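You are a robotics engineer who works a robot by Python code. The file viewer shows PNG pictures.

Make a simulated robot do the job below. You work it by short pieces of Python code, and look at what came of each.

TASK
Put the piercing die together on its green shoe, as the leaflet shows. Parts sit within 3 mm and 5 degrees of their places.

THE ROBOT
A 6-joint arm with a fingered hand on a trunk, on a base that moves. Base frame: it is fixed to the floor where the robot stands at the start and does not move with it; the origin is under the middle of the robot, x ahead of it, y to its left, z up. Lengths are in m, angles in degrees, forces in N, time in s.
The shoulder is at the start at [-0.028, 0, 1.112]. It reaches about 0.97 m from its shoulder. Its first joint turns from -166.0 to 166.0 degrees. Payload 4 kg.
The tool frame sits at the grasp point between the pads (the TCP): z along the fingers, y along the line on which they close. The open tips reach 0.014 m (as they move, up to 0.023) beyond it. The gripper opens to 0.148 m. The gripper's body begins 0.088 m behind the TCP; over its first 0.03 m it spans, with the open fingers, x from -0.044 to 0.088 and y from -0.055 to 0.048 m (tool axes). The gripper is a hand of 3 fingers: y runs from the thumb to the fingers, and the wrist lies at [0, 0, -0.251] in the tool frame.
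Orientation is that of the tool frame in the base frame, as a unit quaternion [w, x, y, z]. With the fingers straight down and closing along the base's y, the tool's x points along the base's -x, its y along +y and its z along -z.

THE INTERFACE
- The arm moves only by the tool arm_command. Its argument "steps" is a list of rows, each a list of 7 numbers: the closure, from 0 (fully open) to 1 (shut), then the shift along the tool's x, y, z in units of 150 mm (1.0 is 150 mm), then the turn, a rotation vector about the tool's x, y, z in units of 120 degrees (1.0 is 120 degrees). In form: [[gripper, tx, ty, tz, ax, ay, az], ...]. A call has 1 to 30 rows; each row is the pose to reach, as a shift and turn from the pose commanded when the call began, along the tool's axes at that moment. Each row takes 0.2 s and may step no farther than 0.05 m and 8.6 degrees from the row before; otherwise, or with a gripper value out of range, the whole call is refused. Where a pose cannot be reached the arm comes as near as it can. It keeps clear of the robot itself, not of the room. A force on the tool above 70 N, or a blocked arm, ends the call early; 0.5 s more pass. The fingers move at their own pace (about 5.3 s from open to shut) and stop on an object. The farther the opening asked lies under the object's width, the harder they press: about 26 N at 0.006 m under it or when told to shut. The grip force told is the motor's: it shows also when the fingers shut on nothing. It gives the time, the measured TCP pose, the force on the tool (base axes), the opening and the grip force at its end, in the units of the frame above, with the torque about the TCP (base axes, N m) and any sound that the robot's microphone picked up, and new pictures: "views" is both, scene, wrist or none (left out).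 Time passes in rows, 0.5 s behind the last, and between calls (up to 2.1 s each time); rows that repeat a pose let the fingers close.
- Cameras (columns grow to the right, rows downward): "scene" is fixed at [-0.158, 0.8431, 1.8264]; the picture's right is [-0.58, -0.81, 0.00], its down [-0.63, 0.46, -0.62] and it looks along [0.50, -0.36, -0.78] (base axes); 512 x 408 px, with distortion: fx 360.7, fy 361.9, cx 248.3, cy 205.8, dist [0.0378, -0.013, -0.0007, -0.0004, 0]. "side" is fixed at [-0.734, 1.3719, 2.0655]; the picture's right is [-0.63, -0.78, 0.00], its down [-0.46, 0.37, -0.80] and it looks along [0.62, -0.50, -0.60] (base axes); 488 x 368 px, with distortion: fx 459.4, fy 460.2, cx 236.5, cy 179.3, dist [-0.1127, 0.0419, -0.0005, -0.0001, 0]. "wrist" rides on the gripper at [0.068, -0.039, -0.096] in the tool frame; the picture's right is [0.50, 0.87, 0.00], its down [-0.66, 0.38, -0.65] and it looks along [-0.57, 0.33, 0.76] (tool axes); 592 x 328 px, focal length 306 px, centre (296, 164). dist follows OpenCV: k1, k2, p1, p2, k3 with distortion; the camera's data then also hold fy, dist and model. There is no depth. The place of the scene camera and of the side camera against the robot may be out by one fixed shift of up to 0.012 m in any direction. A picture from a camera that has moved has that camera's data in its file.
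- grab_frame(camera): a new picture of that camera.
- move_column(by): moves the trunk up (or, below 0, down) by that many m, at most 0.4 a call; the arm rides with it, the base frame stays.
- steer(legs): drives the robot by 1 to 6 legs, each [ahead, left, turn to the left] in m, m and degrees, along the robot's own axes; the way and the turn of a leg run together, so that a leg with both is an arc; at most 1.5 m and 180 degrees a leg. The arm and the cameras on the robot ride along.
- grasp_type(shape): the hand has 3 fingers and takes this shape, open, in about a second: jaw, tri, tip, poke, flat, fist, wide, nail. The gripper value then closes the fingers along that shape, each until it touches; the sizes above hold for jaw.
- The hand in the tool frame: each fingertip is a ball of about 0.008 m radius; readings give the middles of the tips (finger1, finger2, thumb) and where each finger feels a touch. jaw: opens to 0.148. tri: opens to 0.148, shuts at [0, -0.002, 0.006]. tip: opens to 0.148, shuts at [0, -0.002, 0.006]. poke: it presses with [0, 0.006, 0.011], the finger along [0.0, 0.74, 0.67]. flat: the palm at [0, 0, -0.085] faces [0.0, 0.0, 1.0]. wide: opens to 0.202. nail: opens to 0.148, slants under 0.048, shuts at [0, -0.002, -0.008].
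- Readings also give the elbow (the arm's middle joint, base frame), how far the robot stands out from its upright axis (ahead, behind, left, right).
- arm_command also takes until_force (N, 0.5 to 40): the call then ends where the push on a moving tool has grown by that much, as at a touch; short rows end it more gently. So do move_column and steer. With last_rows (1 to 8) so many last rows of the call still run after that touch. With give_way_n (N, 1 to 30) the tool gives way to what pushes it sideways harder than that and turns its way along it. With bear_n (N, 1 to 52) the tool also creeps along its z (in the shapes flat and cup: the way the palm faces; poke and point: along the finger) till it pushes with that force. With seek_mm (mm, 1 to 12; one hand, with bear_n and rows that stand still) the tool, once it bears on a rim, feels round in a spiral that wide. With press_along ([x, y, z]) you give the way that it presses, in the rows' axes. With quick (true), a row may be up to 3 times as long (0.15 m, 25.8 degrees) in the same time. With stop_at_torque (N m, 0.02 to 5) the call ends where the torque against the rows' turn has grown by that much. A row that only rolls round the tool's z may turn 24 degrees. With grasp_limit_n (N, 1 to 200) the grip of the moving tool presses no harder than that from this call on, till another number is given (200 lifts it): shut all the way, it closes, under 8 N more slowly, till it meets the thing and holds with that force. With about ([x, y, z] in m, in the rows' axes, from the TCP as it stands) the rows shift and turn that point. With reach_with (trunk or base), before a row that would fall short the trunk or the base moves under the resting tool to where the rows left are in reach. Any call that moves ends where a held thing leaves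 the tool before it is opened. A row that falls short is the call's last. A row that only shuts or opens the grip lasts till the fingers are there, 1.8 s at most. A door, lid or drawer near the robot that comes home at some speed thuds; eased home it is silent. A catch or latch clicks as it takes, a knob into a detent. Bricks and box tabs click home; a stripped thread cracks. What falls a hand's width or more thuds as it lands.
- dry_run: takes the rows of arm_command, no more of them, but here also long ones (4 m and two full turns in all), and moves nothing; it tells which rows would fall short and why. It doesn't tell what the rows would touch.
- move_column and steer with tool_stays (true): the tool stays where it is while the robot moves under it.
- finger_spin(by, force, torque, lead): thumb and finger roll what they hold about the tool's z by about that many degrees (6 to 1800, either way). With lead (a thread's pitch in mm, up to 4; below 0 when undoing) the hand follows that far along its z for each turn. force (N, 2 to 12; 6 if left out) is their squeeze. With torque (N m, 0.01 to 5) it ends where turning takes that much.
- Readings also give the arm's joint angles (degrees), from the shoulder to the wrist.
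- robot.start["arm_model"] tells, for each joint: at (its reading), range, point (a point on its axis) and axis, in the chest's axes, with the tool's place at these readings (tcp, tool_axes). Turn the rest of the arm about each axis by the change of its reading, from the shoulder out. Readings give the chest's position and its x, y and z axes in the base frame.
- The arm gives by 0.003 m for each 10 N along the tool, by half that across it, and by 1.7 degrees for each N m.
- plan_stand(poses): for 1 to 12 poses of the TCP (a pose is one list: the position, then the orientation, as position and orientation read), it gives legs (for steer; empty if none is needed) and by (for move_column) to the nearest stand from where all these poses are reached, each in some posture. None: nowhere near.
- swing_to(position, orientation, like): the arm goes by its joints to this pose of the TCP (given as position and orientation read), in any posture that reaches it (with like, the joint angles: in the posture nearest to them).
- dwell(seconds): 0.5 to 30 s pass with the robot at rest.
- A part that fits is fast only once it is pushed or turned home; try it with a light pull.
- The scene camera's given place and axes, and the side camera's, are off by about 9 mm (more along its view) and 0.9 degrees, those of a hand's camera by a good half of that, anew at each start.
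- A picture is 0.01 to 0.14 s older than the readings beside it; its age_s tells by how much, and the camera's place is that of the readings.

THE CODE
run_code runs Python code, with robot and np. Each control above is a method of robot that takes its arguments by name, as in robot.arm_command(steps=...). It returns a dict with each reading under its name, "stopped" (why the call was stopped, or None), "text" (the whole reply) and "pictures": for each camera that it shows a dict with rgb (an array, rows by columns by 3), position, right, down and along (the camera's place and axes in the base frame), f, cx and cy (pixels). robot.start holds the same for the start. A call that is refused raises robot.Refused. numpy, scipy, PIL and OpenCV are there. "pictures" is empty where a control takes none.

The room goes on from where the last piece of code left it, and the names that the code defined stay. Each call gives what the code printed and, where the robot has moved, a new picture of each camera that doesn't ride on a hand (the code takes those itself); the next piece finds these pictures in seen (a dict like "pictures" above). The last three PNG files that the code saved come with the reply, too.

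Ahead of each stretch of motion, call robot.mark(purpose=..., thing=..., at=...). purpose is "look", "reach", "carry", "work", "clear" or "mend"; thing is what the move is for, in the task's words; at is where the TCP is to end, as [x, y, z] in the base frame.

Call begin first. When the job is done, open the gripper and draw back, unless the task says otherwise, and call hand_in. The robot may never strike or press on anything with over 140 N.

Request:
begin()

```text
The code runs in /workdir/runs/start0.
time_s: 0.0
position: [0.3198, -0.132, 1.1488]
orientation: [0.0, 0.0, 1.0, 0.0]
wrist_force: [-0.1, 0.0, -0.5]
ft_torque: [-0.01, -0.02, -0.01]
finger_gap: 0.148
grasp_force: 0.2
shape: jaw
fingertips: [[0.0708, 0.0405, 0.0058], [-0.0715, 0.0414, 0.0055], [0.0004, -0.0822, 0.0061]]
joint angles: [23.6, -8.1, 0.0, 111.4, 3.5, 69.1, -114.6]
elbow: [0.0123, 0.0071, 1.4852]
trunk travel left (down, up): [-0.263, 0.054]
robot x, y, heading: [0.0009, 0.0024, -0.1]
stands out: [0.402, 0.286, 0.336, 0.26]
chest position: [-0.0567, -0.0004, 1.1167]
chest axes: [[0.9896, 0.0, -0.1439], [0.0, 1.0, 0.0], [0.1439, 0.0, 0.9896]]
at 0 s; pictures: scene, side
```

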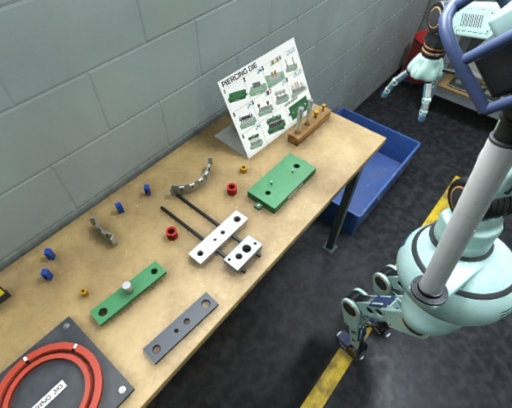

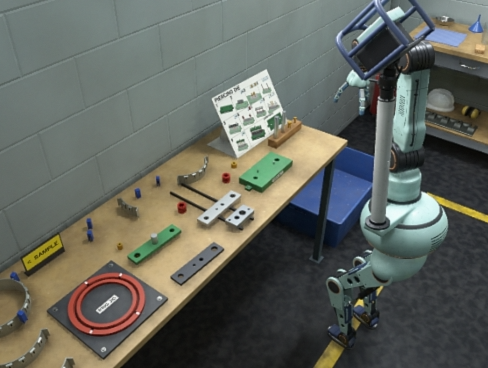

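```python
from PIL import Image
import cv2, json
s=robot.start
print(s.keys())
for k,v in s.items():
    if k not in('pictures','text'): print(k,v)
for k,p in s['pictures'].items():
    print(k,{a:b for a,b in p.items() if a!='rgb'},p['rgb'].shape)
def up(img,box,sc,name):
    im=Image.fromarray(img).crop(box); im=im.resize((im.width*sc,im.height*sc),Image.LANCZOS); im.save(name)
up(s['pictures']['scene']['rgb'],(200,30,345,165),8,'a.png')
up(s['pictures']['scene']['rgb'],(20,130,340,380),4,'b.png')
w=robot.grab_frame(camera='wrist')
print(w.keys()); 
p=w['pictures']['wrist'];print({a:b for a,b in p.items() if a!='rgb'})
Image.fromarray(p['rgb']).save('c.png')
```

```text
dict_keys(['stopped', 'text', 'time_s', 'position', 'orientation', 'wrist_force', 'ft_torque', 'finger_gap', 'grasp_force', 'shape', 'fingertips', 'joint angles', 'elbow', 'trunk travel left (down, up)', 'robot x, y, heading', 'stands out', 'chest position', 'chest axes', 'pictures', 'arm_model'])
stopped None
time_s 0.0
position [0.3198, -0.132, 1.1488]
orientation [0.0, 0.0, 1.0, 0.0]
wrist_force [-0.1, 0.0, -0.5]
ft_torque [-0.01, -0.02, -0.01]
finger_gap 0.148
grasp_force 0.2
shape jaw
fingertips [[0.0708, 0.0405, 0.0058], [-0.0715, 0.0414, 0.0055], [0.0004, -0.0822, 0.0061]]
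joint angles [23.6, -8.1, 0.0, 111.4, 3.5, 69.1, -114.6]
elbow [0.0123, 0.0071, 1.4852]
trunk travel left (down, up) [-0.263, 0.054]
robot x, y, heading [0.0009, 0.0024, -0.1]
stands out [0.402, 0.286, 0.336, 0.26]
chest position [-0.0567, -0.0004, 1.1167]
chest axes [[0.9896, 0.0, -0.1439], [0.0, 1.0, 0.0], [0.1439, 0.0, 0.9896]]
arm_model {'at': [23.59, -8.12, 0.0, 111.41, 3.53, 69.15, -114.63], 'range': [[-164.0, 164.0], [-84.0, 118.0], [0.0, 0.0], [2.0, 147.0], [-164.0, 164.0], [-115.0, 115.0], [-172.0, 172.0]], 'point': [[0.03, 0.0, -0.1675], [0.03, 0.0, 0.0], [0.0155, 0.0064, 0.1112], [0.016, 0.0061, 0.376], [0.1226, -0.0405, 0.3876], [0.3322, -0.132, 0.3336], [0.3423, -0.132, 0.2643]], 'axis': [[0.0, 0.0, -1.0], [0.4002, 0.9164, 0.0], [0.0, 0.0, 0.0], [0.4002, 0.9164, 0.0], [0.8919, -0.3895, -0.2298], [0.4125, 0.909, 0.06], [0.1441, -0.0001, -0.9896]], 'slides': [False, False, False, False, False, False, False], 'tcp': [0.3684, -0.132, 0.0855], 'tool_axes': [[-0.9896, 0.0, -0.1441], [0.0, 1.0, -0.0001], [0.1441, -0.0001, -0.9896]]}
scene {'position': array([-0.158 ,  0.8431,  1.8264]), 'right': array([-0.5849, -0.8111,  0.    ]), 'down': array([-0.6348,  0.4578, -0.6225]), 'along': array([ 0.5049, -0.3641, -0.7826]), 'f': 360.7, 'cx': 248.3, 'cy': 205.8, 'fy': 361.9, 'dist': array([ 0.0378, -0.013 , -0.0007, -0.0004,  0.    ]), 'model': 'radial', 'age_s': 0.102} (408, 512, 3)
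wrist {'position': array([ 0.2521, -0.1723,  1.2433]), 'right': array([-4.985e-01,  8.669e-01,  3.000e-04]), 'down': array([0.6554, 0.3767, 0.6547]), 'along': array([ 0.5674,  0.3265, -0.7559]), 'f': 305.9, 'cx': 296.0, 'cy': 164.0, 'age_s': 0.037} (328, 592, 3)
side {'position': array([-0.734 ,  1.3719,  2.0655]), 'right': array([-0.6284, -0.7779,  0.    ]), 'down': array([-0.4634,  0.3744, -0.8032]), 'along': array([ 0.6248, -0.5048, -0.5957]), 'f': 459.4, 'cx': 236.5, 'cy': 179.3, 'fy': 460.2, 'dist': array([-1.127e-01,  4.190e-02, -5.000e-04, -1.000e-04,  0.000e+00]), 'model': 'radial', 'age_s': 0.101} (368, 488, 3)
dict_keys(['stopped', 'text', 'taken', 'pictures'])
{'position': array([ 0.2521, -0.1723,  1.2433]), 'right': array([-4.985e-01,  8.669e-01,  3.000e-04]), 'down': array([0.6554, 0.3767, 0.6547]), 'along': array([ 0.5674,  0.3265, -0.7559]), 'f': 305.9, 'cx': 296.0, 'cy': 164.0, 'age_s': 0.037}
at 0 s; pictures: a.png, b.png, c.png
```

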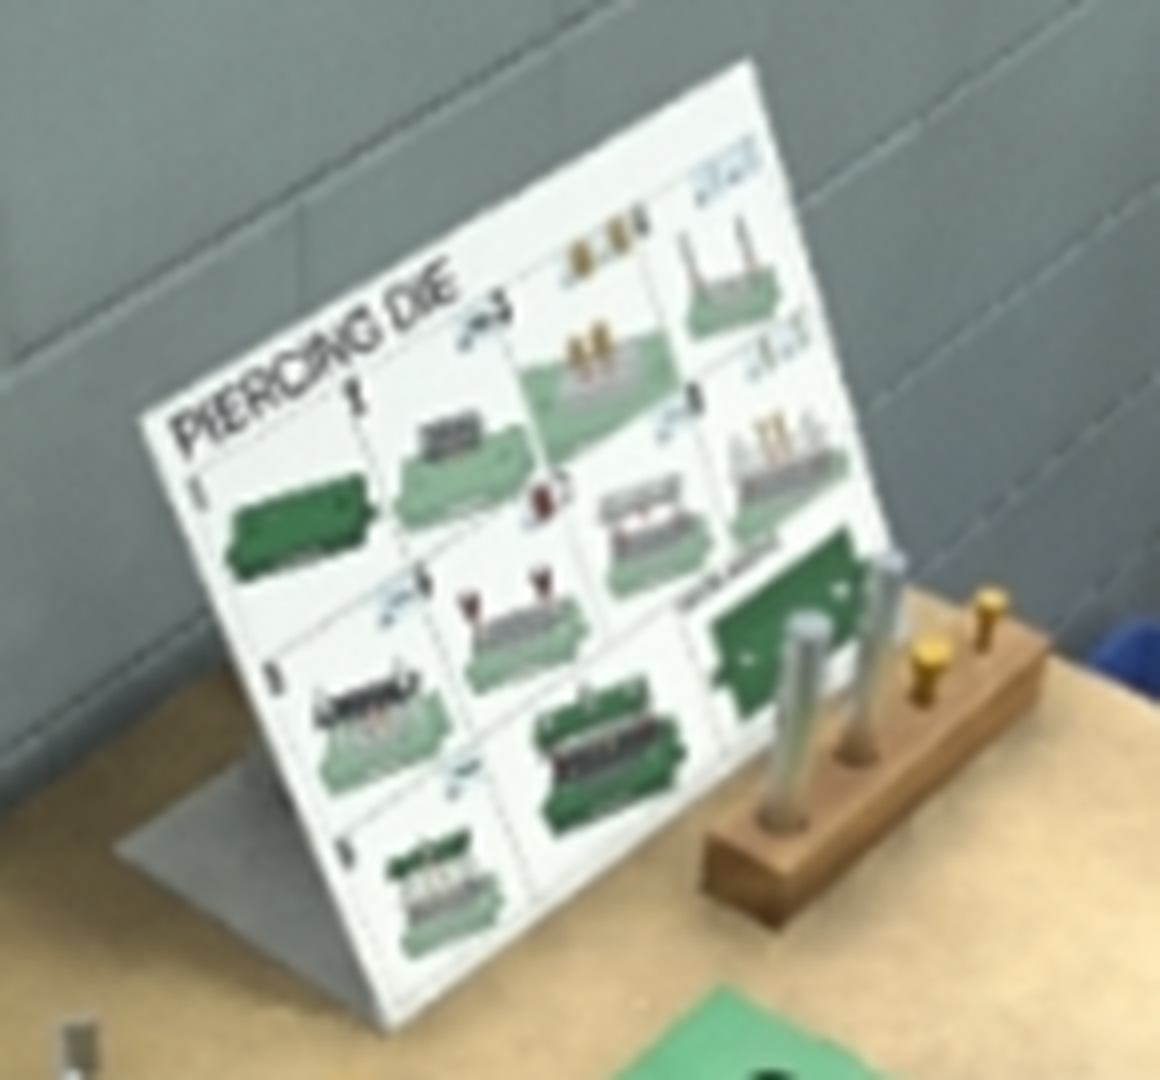

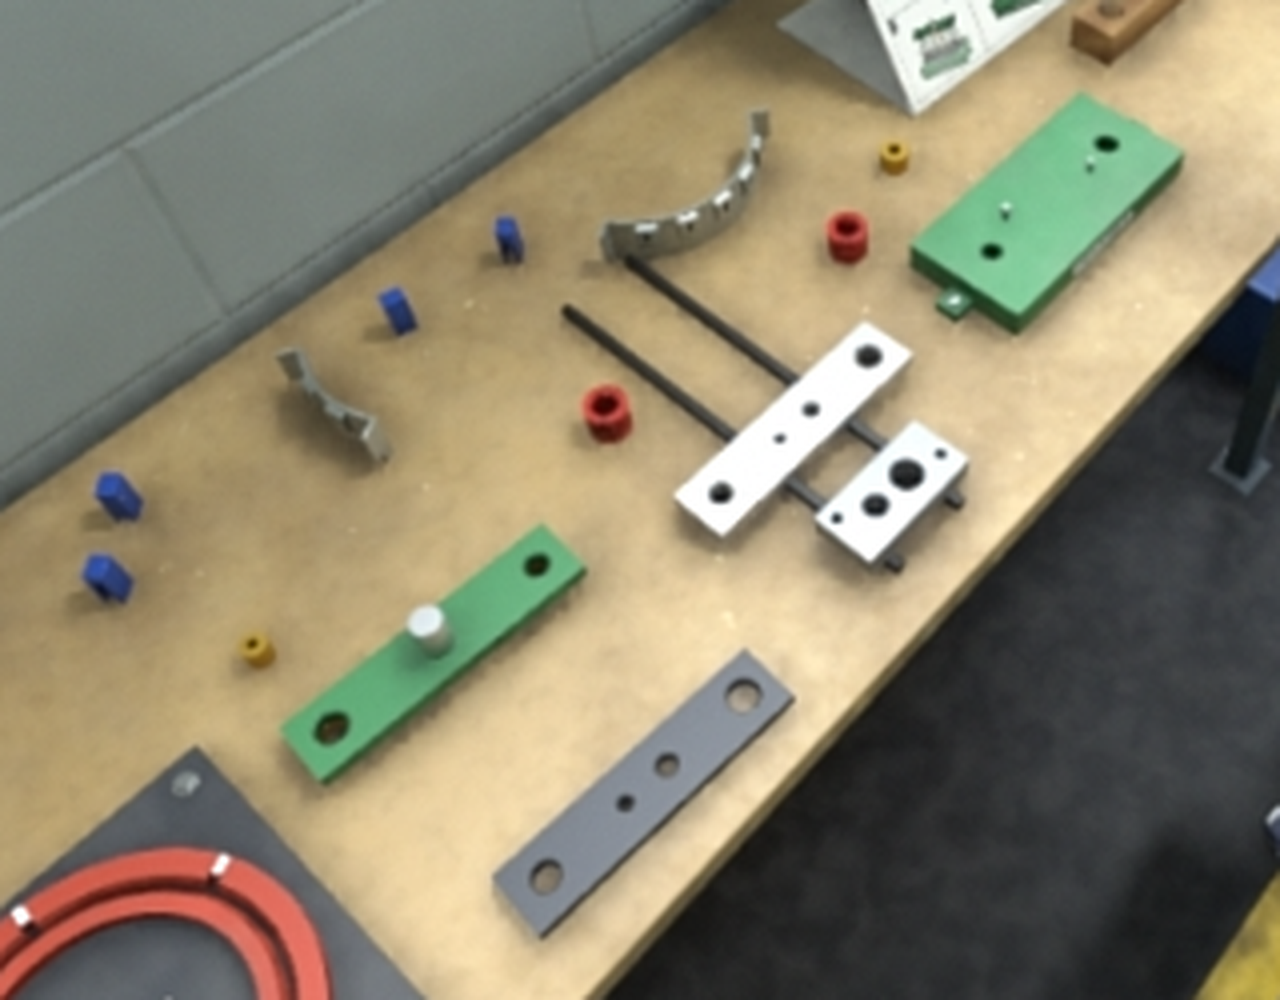

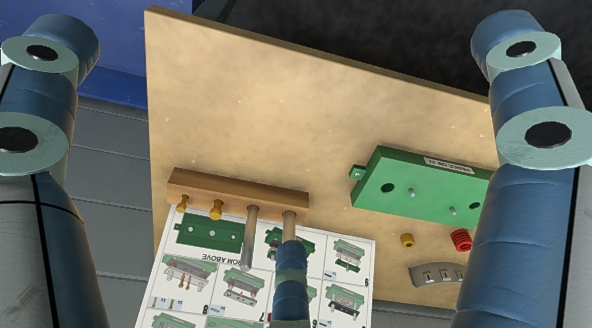

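```python
from scipy.spatial.transform import Rotation as Rot
from scipy.optimize import least_squares
def grab(cam,n=1):
    ps=[robot.grab_frame(camera=cam)['pictures'][cam] for _ in range(n)]
    p=dict(ps[-1]); p['rgb']=np.mean([q['rgb'].astype(float) for q in ps],0).round().astype(np.uint8); return p
W0=grab('wrist',6); S0=grab('scene',6); D0=grab('side',6)
def ray(p,uv):
    K=np.array([[p['f'],0,p['cx']],[0,p.get('fy',p['f']),p['cy']],[0,0,1]])
    d=np.array(p.get('dist',np.zeros(5)),float)
    x=cv2.undistortPoints(np.array([[uv]],float),K,d)[0,0]
    v=x[0]*np.array(p['right'])+x[1]*np.array(p['down'])+np.array(p['along'])
    return np.array(p['position']),v/np.linalg.norm(v)
def proj(p,X):
    X=np.atleast_2d(X)-p['position']
    c=np.stack([X@p['right'],X@p['down'],X@p['along']],1)
    K=np.array([[p['f'],0,p['cx']],[0,p.get('fy',p['f']),p['cy']],[0,0,1]])
    return cv2.projectPoints(c,np.zeros(3),np.zeros(3),K,np.array(p.get('dist',np.zeros(5)),float))[0][:,0]
def onz(p,uv,z):
    o,v=ray(p,uv); return o+v*(z-o[2])/v[2]
def tri(obs):
    A=np.zeros((3,3));b=np.zeros(3);rs=[ray(p,uv) for p,uv in obs]
    for o,v in rs:
        M=np.eye(3)-np.outer(v,v);A+=M;b+=M@o
    X=np.linalg.solve(A,b)
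    return X,[round(float(np.linalg.norm(np.cross(X-o,v))),4) for o,v in rs]
from PIL import ImageDraw
def zoom(p,box,sc,name,step=10,pts=None):
    img=p['rgb'] if isinstance(p,dict) else p
    im=Image.fromarray(img).crop(box); im=im.resize((im.width*sc,im.height*sc),Image.BICUBIC)
    d=ImageDraw.Draw(im)
    for u in range((box[0]//step+1)*step,box[2],step):
        x=(u-box[0]+.5)*sc; d.line([(x,0),(x,8)],fill=(255,255,0)); d.text((x-8,10),str(u),fill=(255,255,0))
    for v in range((box[1]//step+1)*step,box[3],step):
        y=(v-box[1]+.5)*sc; d.line([(0,y),(8,y)],fill=(255,255,0)); d.text((10,y-5),str(v),fill=(255,255,0))
    if pts is not None:
        for u,v in pts:
            x=(u-box[0]+.5)*sc;y=(v-box[1]+.5)*sc; d.ellipse([x-1,y-1,x+1,y+1],fill=(255,0,255))
    im.save(name)
Image.fromarray(W0['rgb'][::-1,::-1]).crop((80,0,470,200)).resize((1560,800),Image.LANCZOS).save('a.png')
zoom(S0,(220,90,390,230),8,'b.png')
zoom(D0,(110,100,350,300),6,'c.png')
np.set_printoptions(precision=4,suppress=True)
print(tri([(S0,(386,138)),(D0,(348,140)),(W0,(145,11))]))
print(tri([(S0,(296,165.5)),(W0,(387,187.5))]))
```

```text
(array([ 0.4261, -0.2725,  0.8606]), [0.0128, 0.0114, 0.0033])
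(array([0.5011, 0.149 , 0.876 ]), [0.0038, 0.0038])
at 0 s; pictures: a.png, b.png, c.png
```

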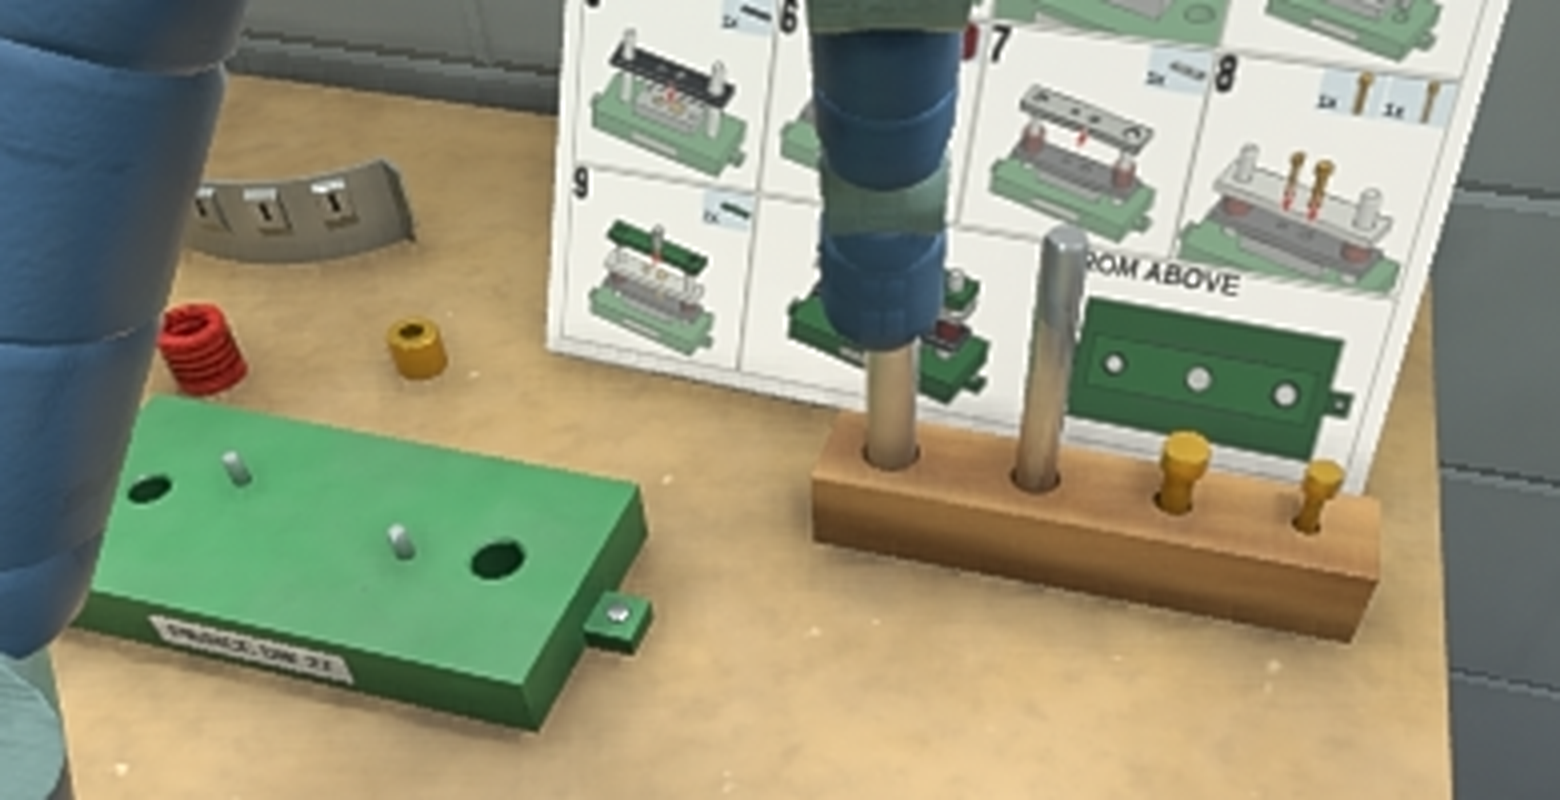

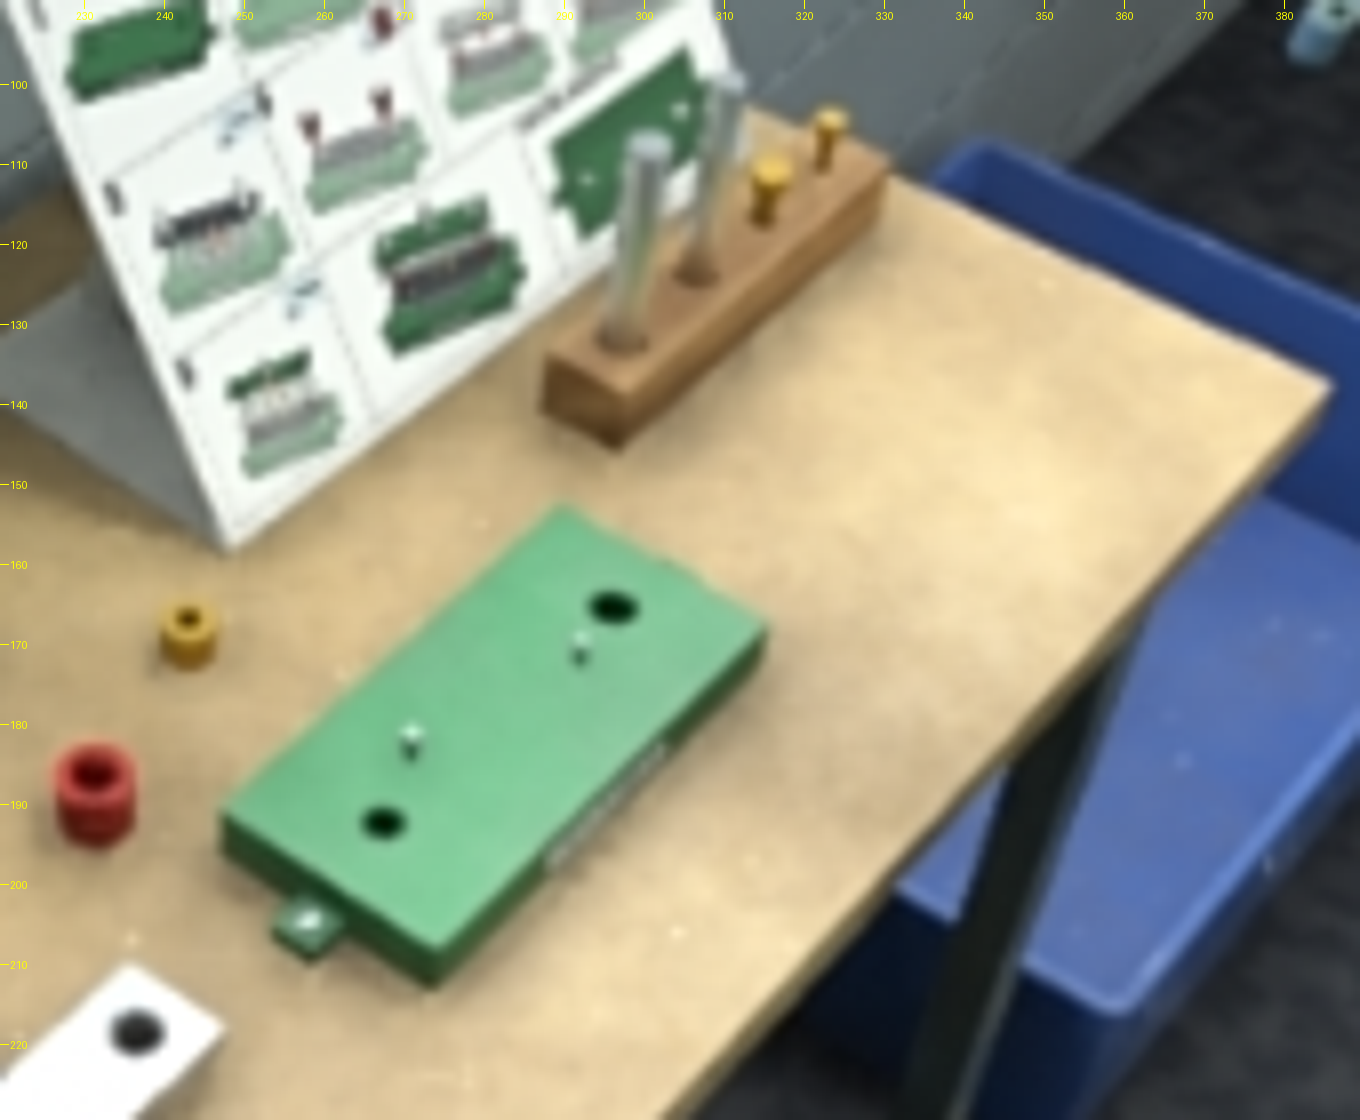

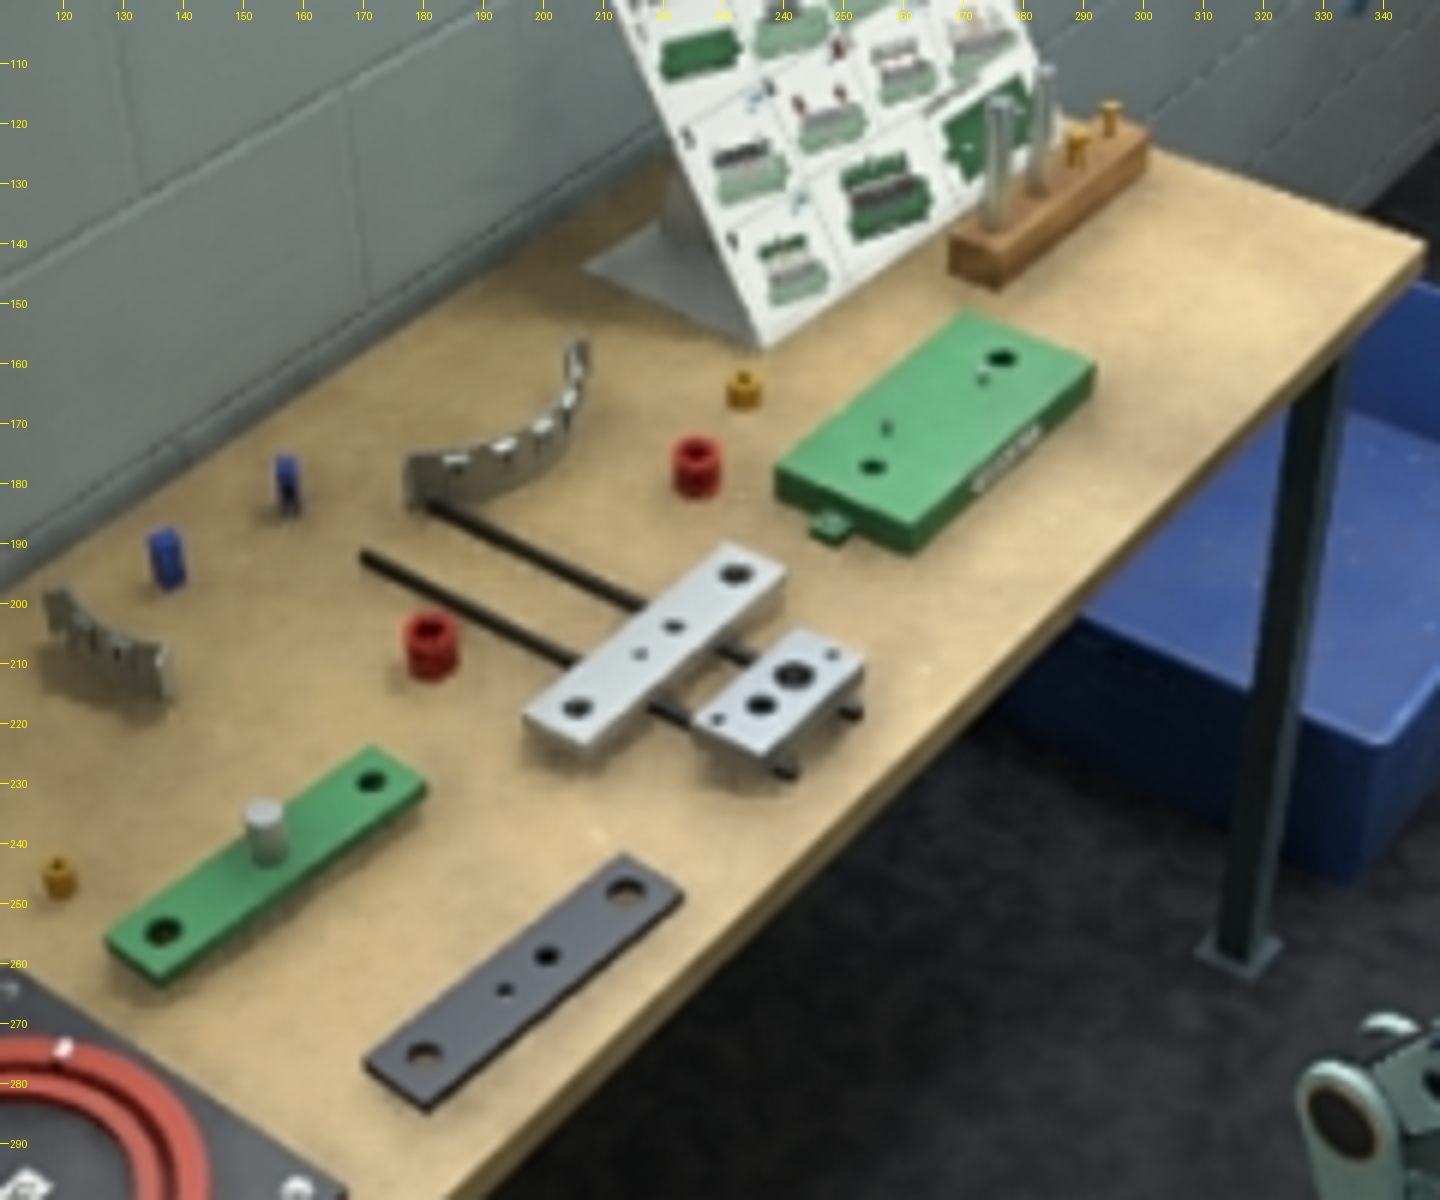

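```python
obs={
'shoeBig':[(S0,(295.7,165.4)),(D0,(276.3,159.2)),(W0,(387,187.5))],
'shoeSmall':[(S0,(267.4,192.3)),(D0,(254.9,177.3)),(W0,(474,205.5))],
'btnA':[(S0,(243,166.7)),(D0,(233.5,162.4)),(W0,(408,244.5))],
'sprA':[(S0,(231.3,186.2)),(D0,(225.4,174.8)),(W0,(464,247))],
'blkBig':[(S0,(246.1,248)),(D0,(241.8,212))],
'blkSmall':[(S0,(238.5,255.7)),(D0,(236.3,217))],
'sprB':[(S0,(171,230.6)),(D0,(181,204.4))],
'btnB':[(S0,(82.6,290.4)),(D0,(119,243.8))],
'topBig':[(S0,(102.3,311.4)),(D0,(136.7,254.7))],
'topSmall':[(S0,(153.8,270.7)),(D0,(171.3,229.8))],
'strBig':[(S0,(205.4,303.2)),(D0,(213.8,247.7))],
'strSmall':[(S0,(156,348.5)),(D0,(180.2,275.3))],
'ppBig':[(S0,(236.5,218.5)),(D0,(232.1,195.1))],
'ppSmall':[(S0,(199.8,252.6)),(D0,(205.7,217.5))],
'pilSmallTop':[(S0,(310.4,99.5)),(D0,(283.7,111)),(W0,(245,268))],
'punBig':[(S0,(315.6,110.7)),(D0,(289,121.5)),(W0,(215,216))],
'punSmall':[(S0,(323.3,104)),(D0,(294.5,117)),(W0,(180.5,209.5))],
}
for k,o in obs.items():
    print(k,*tri(o),onz(*o[0],0.876))
q=[0,0,1,0]
print(robot.plan_stand(poses=[[0.5,0.2,0.9]+q,[0.63,-0.15,0.92]+q,[0.63,0.88,0.87]+q,[0.4,0.7,0.87]+q,[0.5,0.2,1.1]+q]))
```

```text
shoeBig [0.4995 0.1455 0.8847] [0.0081, 0.0097, 0.0076] [0.5068 0.148  0.876 ]
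shoeSmall [0.457  0.3102 0.8846] [0.007, 0.0081, 0.0074] [0.4648 0.3123 0.876 ]
btnA [0.6133 0.3036 0.876 ] [0.0061, 0.0083, 0.0076] [0.6152 0.3095 0.876 ]
sprA [0.5525 0.3971 0.885 ] [0.0055, 0.007, 0.0065] [0.5613 0.3981 0.876 ]
blkBig [0.3041 0.5126 0.9102] [0.0044, 0.0044] [0.3248 0.5033 0.876 ]
blkSmall [0.2973 0.545  0.9073] [0.0043, 0.0043] [0.3162 0.5378 0.876 ]
sprB [0.4959 0.6638 0.9034] [0.0022, 0.0022] [0.5175 0.6596 0.876 ]
btnB [0.4739 0.9544 0.8821] [0.0036, 0.0036] [0.4817 0.9572 0.876 ]
topBig [0.3805 0.9324 0.8867] [0.0041, 0.0041] [0.3906 0.9358 0.876 ]
topSmall [0.4085 0.7674 0.8906] [0.0033, 0.0033] [0.4205 0.7681 0.876 ]
strBig [0.2394 0.6963 0.8835] [0.0044, 0.0044] [0.2462 0.6979 0.876 ]
strSmall [0.2136 0.8597 0.874 ] [0.0048, 0.0048] [0.2169 0.8627 0.876 ]
ppBig [0.4126 0.4732 0.9067] [0.0038, 0.0038] [0.4348 0.4633 0.876 ]
ppSmall [0.3795 0.6295 0.8957] [0.0038, 0.0038] [0.3942 0.6272 0.876 ]
pilSmallTop [ 0.6479 -0.033   1.0088] [0.0064, 0.0106, 0.0062] [ 0.7759 -0.1649  0.876 ]
punBig [ 0.6629 -0.0908  0.9243] [0.0073, 0.0106, 0.006] [ 0.7043 -0.1302  0.876 ]
punSmall [ 0.6767 -0.1447  0.9246] [0.0064, 0.0111, 0.0072] [ 0.7192 -0.1882  0.876 ]
{'stopped': None, 'text': 'legs: [[0.375, 0.375, 0.0], [0.0, 0.0, 60.0]]\nby: -0.2', 'legs': [[0.375, 0.375, 0.0], [0.0, 0.0, 60.0]], 'by': -0.2, 'pictures': {}}
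at 0 s; pictures: scene, side
```

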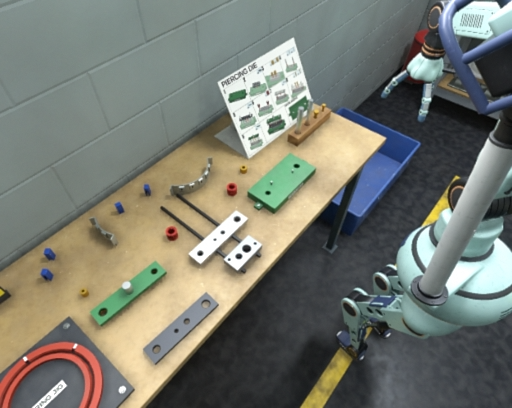

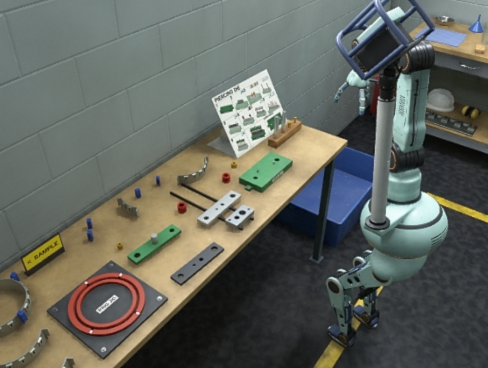

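```python
for uv in [(386,138),(330,200),(250,291),(144,407)]: print(onz(S0,uv,0.86))
for uv in [(145,11),(300,52),(488,103)]: print(onz(W0,uv,0.86))
TH=np.radians(14); U=np.array([np.cos(TH),np.sin(TH),0]); V=np.array([-np.sin(TH),np.cos(TH),0]); Z=np.array([0,0,1.])
def topview(p,u0,u1,v0,v1,z,res,name=None,grid=0.05):
    us=np.arange(u1,u0,-res); vs=np.arange(v1,v0,-res)
    X=us[:,None,None]*U+vs[None,:,None]*V+z*Z
    m=proj(p,X.reshape(-1,3)).reshape(len(us),len(vs),2).astype(np.float32)
    im=Image.fromarray(cv2.remap(p['rgb'],m[...,0],m[...,1],cv2.INTER_CUBIC))
    d=ImageDraw.Draw(im)
    if grid:
        for u in np.arange(np.ceil(u0/grid)*grid,u1,grid):
            y=(u1-u)/res; d.line([(0,y),(8,y)],fill=(255,0,255)); d.text((10,y-5),'%.3f'%u,fill=(255,0,255))
        for v in np.arange(np.ceil(v0/grid)*grid,v1,grid):
            x=(v1-v)/res; d.line([(x,0),(x,8)],fill=(255,0,255)); d.text((x-12,10),'%.3f'%v,fill=(255,0,255))
    if name: im.save(name)
    return im
topview(S0,0.3,0.8,-0.1,0.9,0.885,0.0007,'a.png')
zoom(D0,(300,0,488,368),4,'b.png',step=20,pts=proj(D0,np.array([[x,0,z] for x in (0,0.1,0.2) for z in np.arange(0,1.5,0.02)])))
zoom(S0,(300,0,512,408),3,'c.png',step=20,pts=proj(S0,np.array([[x,0,z] for x in (0,0.1,0.2) for z in np.arange(0,1.2,0.02)])))
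print(tri([(S0,(350,308)),(D0,(333,285))]),tri([(S0,(430,293)),(D0,(378,225))]))
print(robot.start['text'][:100]); print([m for m in dir(robot) if not m.startswith('_')])
```

```text
[ 0.4233 -0.2541  0.86  ]
[0.3207 0.1492 0.86  ]
[0.2092 0.5723 0.86  ]
[0.1196 0.9455 0.86  ]
[ 0.4239 -0.2748  0.86  ]
[ 0.3757 -0.0953  0.86  ]
[0.3057 0.1717 0.86  ]
(array([0.0744, 0.1583, 0.426 ]), [0.0088, 0.0088]) (array([-0.1044,  0.2171,  0.9549]), [0.0083, 0.0083])
time_s: 0.0
position: [0.3198, -0.132, 1.1488]
orientation: [0.0, 0.0, 1.0, 0.0]
wrist_force: [-0.1,
['Refused', 'start']
at 0 s; pictures: a.png, b.png, c.png
```

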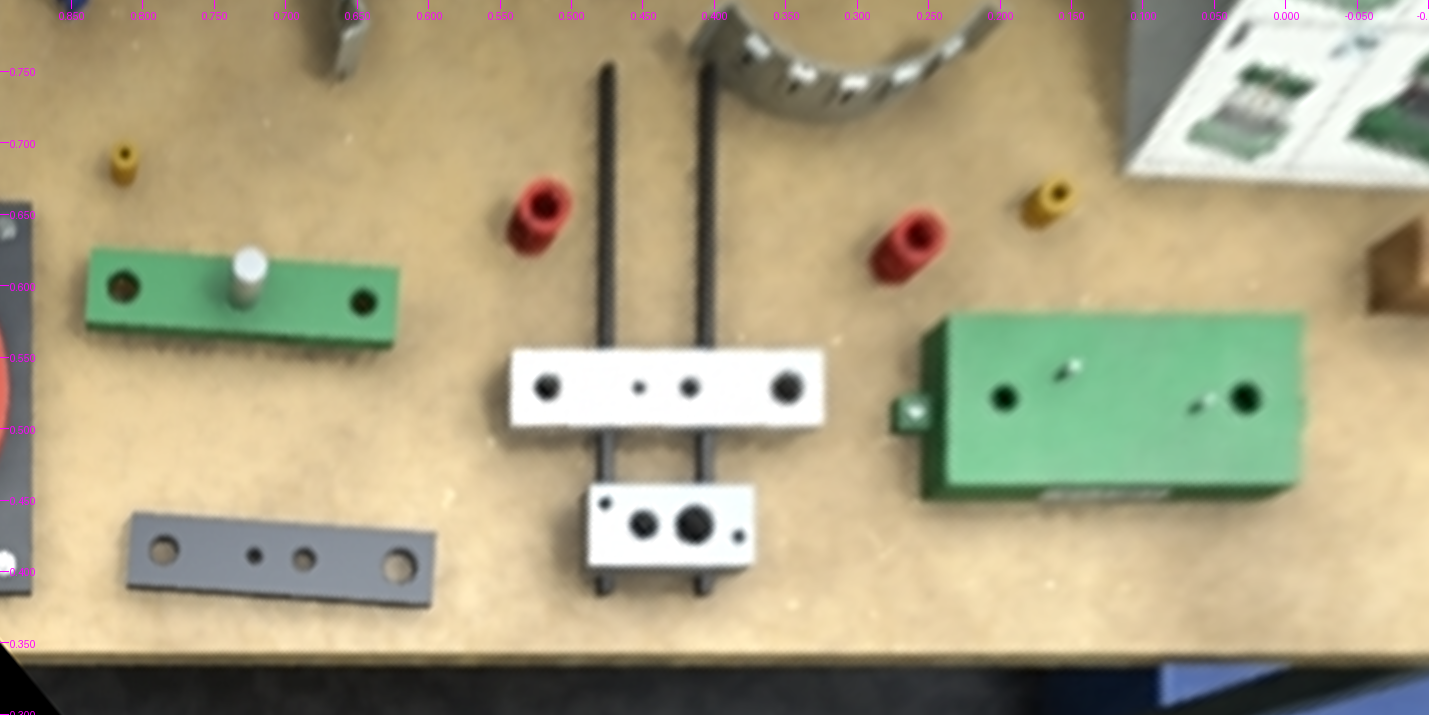

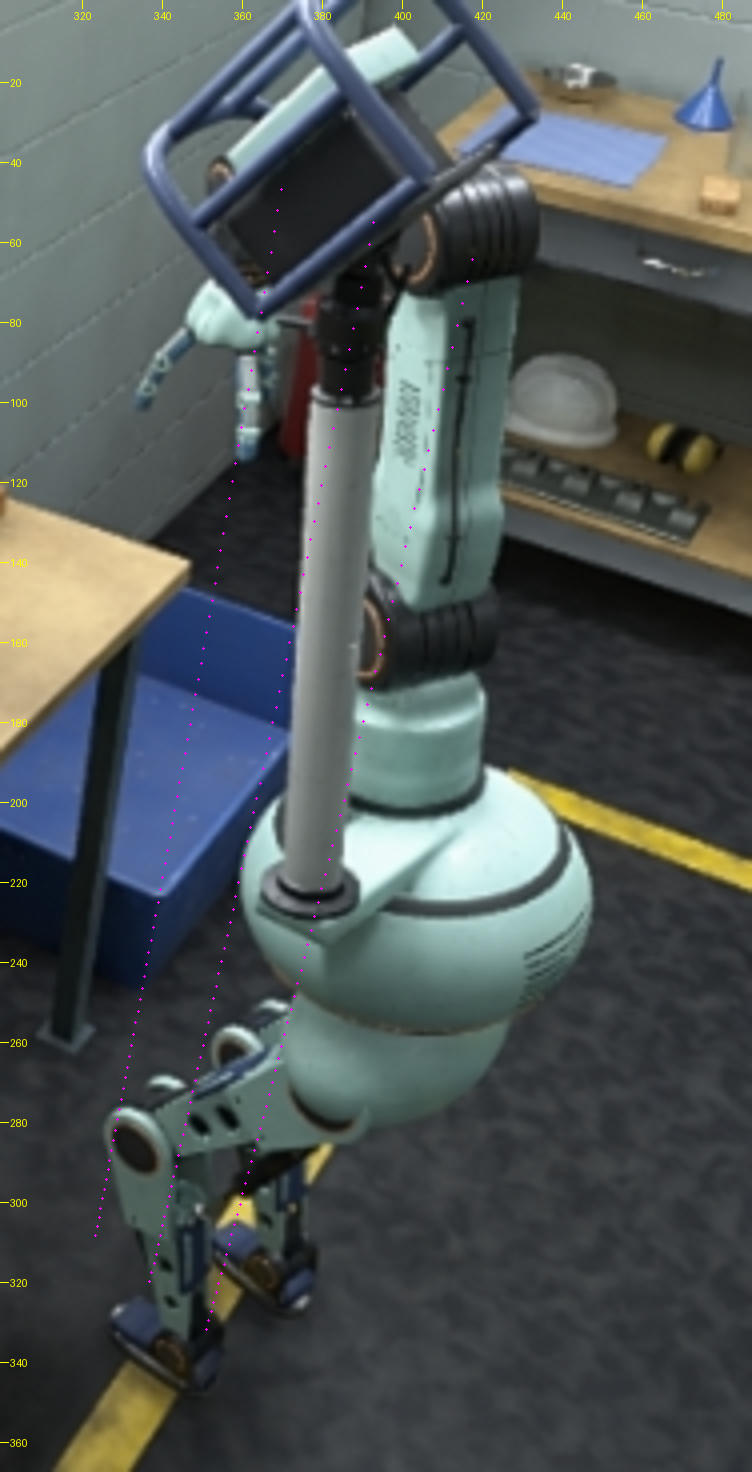

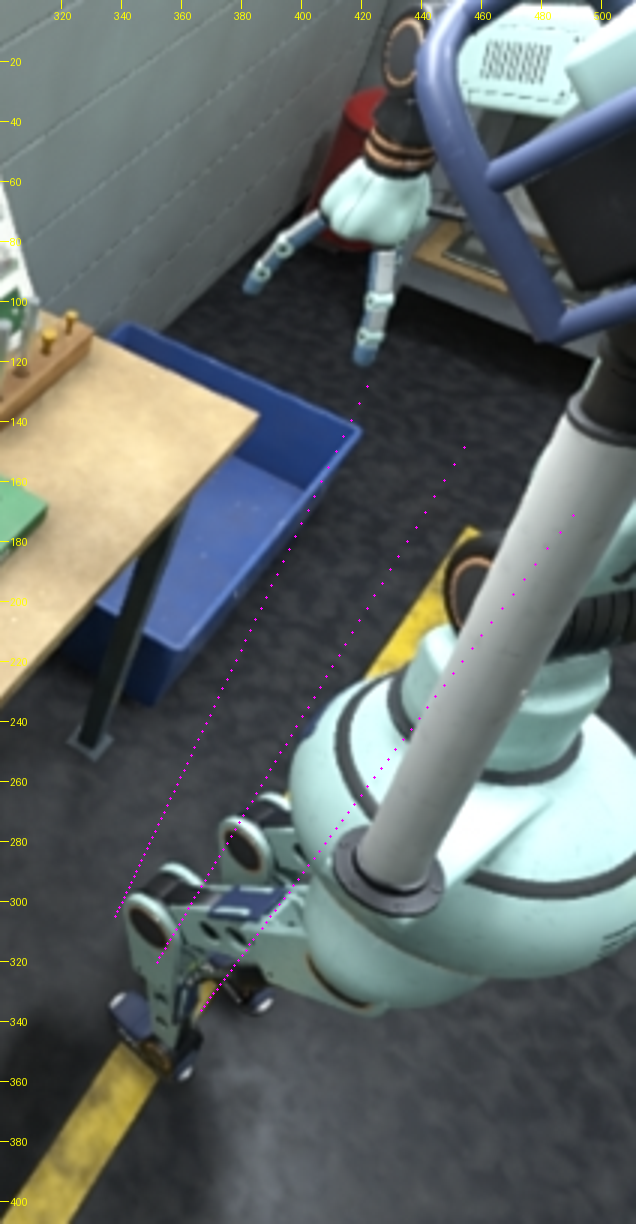

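```python
src=np.float32([[217,81.3],[293.3,36.8],[316,110.5],[248,158.3]])
dst=np.float32([[0,0],[1400,0],[1400,1100],[0,1100]])
S1=grab('scene',12)
H=cv2.getPerspectiveTransform(src,dst)
im=cv2.warpPerspective(S1['rgb'],H,(1400,1100),flags=cv2.INTER_LANCZOS4).astype(float)
im=np.clip(im+1.0*(im-cv2.GaussianBlur(im,(0,0),14)),0,255).astype(np.uint8)
Image.fromarray(im).resize((980,770)).save('a.png')
TL=tri([(S0,(217,81.3)),(D0,(210,98))]);TR=tri([(S0,(293.3,36.8)),(D0,(267,68))]);BL=tri([(S0,(248,158.3)),(D0,(237,157.5)),(W0,(374.5,240))])
for X in (TL,TR,BL): print(X,X[0]@U,X[0]@V)
def camat(x,y,h):
    R=Rot.from_euler('z',h,degrees=True).as_matrix(); p=dict(W0)
    p['position']=R@W0['position']+[x,y,0]
    for k in('right','down','along'): p[k]=R@W0[k]
    return p
for a in [(0,0,0),(0.005,0.1,0),(0.05,0.1,0),(0.08,0.1,0),(0.08,0.15,0)]:
    print(a,proj(camat(*a),np.array([TL[0],(TL[0]+TR[0])/2,TR[0],[0.5,0.146,0.88],[0.458,0.31,0.88]])).round().tolist())
Image.fromarray(W0['rgb'][::-1,::-1]).crop((210,0,465,125)).resize((1530,750),Image.LANCZOS).save('b.png')
```

```text
(array([0.7685, 0.3053, 1.1464]), [0.003, 0.003]) 0.8195813133474397 0.11031736730925443
(array([0.6923, 0.0473, 1.2462]), [0.0029, 0.0029]) 0.6831859117995415 -0.1216323134460448
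(array([0.6532, 0.2515, 0.8588]), [0.0068, 0.0093, 0.0076]) 0.6946759612516856 0.08599821728460913
(0, 0, 0) [[388.0, 431.0], [342.0, 465.0], [268.0, 521.0], [386.0, 190.0], [472.0, 208.0]]
(0.005, 0.1, 0) [[341.0, 424.0], [280.0, 460.0], [174.0, 522.0], [339.0, 166.0], [434.0, 187.0]]
(0.05, 0.1, 0) [[359.0, 419.0], [298.0, 456.0], [188.0, 522.0], [356.0, 147.0], [455.0, 169.0]]
(0.08, 0.1, 0) [[372.0, 415.0], [311.0, 453.0], [200.0, 523.0], [369.0, 132.0], [470.0, 157.0]]
(0.08, 0.15, 0) [[343.0, 411.0], [271.0, 450.0], [134.0, 523.0], [341.0, 118.0], [448.0, 144.0]]
at 0 s; pictures: a.png, b.png
```

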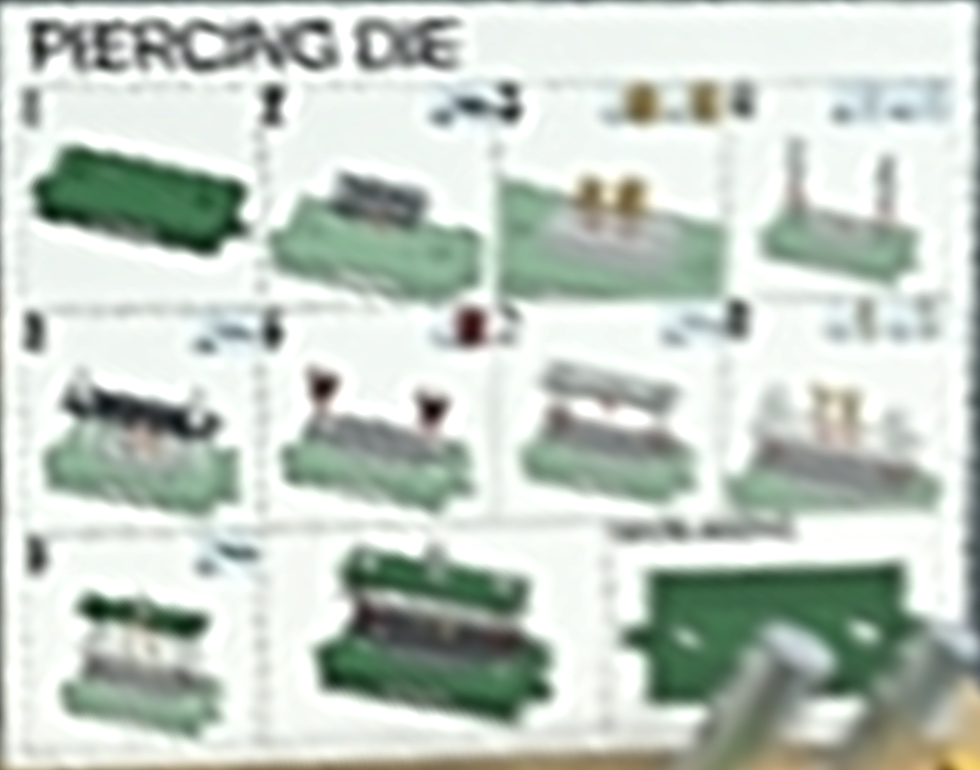

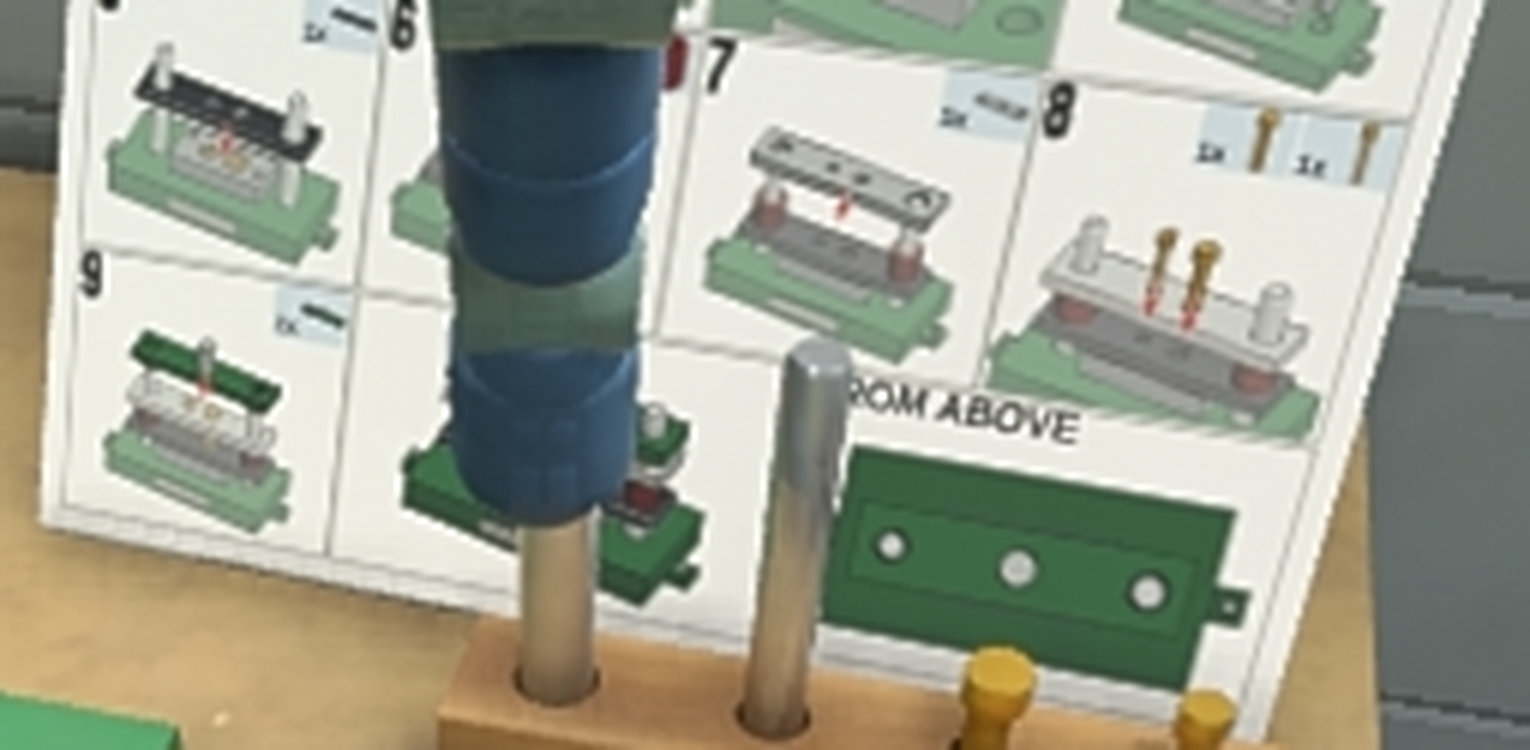

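```python
PICS=[]
last=dict(robot.start)
def Rq(q): return Rot.from_quat([q[1],q[2],q[3],q[0]]).as_matrix()
def T(u,v,z): return u*U+v*V+z*Z
def uvz(X): X=np.asarray(X); return np.array([X@U,X@V,X[2]])
def rep(r):
    global last
    last=r
    print(' | '.join(l for l in r['text'].split('\n') if not l.startswith(('chest axes','stands','elbow','trunk'))))
    print('   uvz',uvz(r['position']),'stopped',r['stopped'])
def snap(name=None,n=3,sc=2):
    p=grab('wrist',n); p['P']=np.array(last['position']); p['R']=Rq(last['orientation']); p['tips']=np.array(last['fingertips']); PICS.append(p)
    if name: zoom(p,(0,0,592,328),sc,name,step=20)
    print('pic',len(PICS)-1,'cam in tool',p['R'].T@(p['position']-p['P']),p['R'].T@p['along'])
    return p
snap()
robot.mark(purpose='reach',thing='die block',at=list(T(0.43,0.43,0.89)))
rep(robot.steer(legs=[[0.015,0.16,0]]))
snap('a.png')
rep(robot.steer(legs=[[0.045,0.328,14]]))
snap('b.png')
```

```text
pic 0 cam in tool [ 0.0677 -0.0403 -0.0945] [-0.5674  0.3265  0.7559]
time_s: 2.4 | position: [0.3355, 0.0281, 1.1479] | orientation: [0.0, 0.001, 1.0, 0.0] | wrist_force: [0.0, 0.7, 0.5] | ft_torque: [0.01, -0.01, 0.02] | finger_gap: 0.148 | grasp_force: 0.1 | shape: jaw | fingertips: [[0.0708, 0.0405, 0.0058], [-0.0715, 0.0414, 0.0055], [0.0004, -0.0822, 0.0061]] | joint angles: [23.6, -8.1, 0.0, 111.4, 3.5, 69.2, -114.6] | robot x, y, heading: [0.0136, 0.1613, 0.1] | chest position: [-0.0427, 0.1596, 1.1157]
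   uvz [ 0.3323 -0.0539  1.1479] stopped None
pic 1 cam in tool [ 0.0679 -0.0404 -0.0959] [-0.5655  0.3266  0.7572]
time_s: 6.0 | position: [0.3617, 0.4368, 1.1479] | orientation: [0.0, -0.12, 0.993, 0.0] | wrist_force: [-0.7, 0.4, -0.4] | ft_torque: [0.02, 0.01, 0.02] | finger_gap: 0.148 | grasp_force: 0.0 | shape: jaw | fingertips: [[0.0708, 0.0405, 0.0058], [-0.0715, 0.0414, 0.0055], [0.0004, -0.0822, 0.0061]] | joint angles: [23.6, -8.1, 0.0, 111.4, 3.5, 69.1, -114.6] | robot x, y, heading: [0.0209, 0.4863, 13.9] | chest position: [-0.0354, 0.4745, 1.1164]
   uvz [0.4566 0.3363 1.1479] stopped None
pic 2 cam in tool [ 0.0659 -0.0406 -0.0971] [-0.5661  0.3266  0.7568]
at 6 s; pictures: scene, side, a.png, b.png
```

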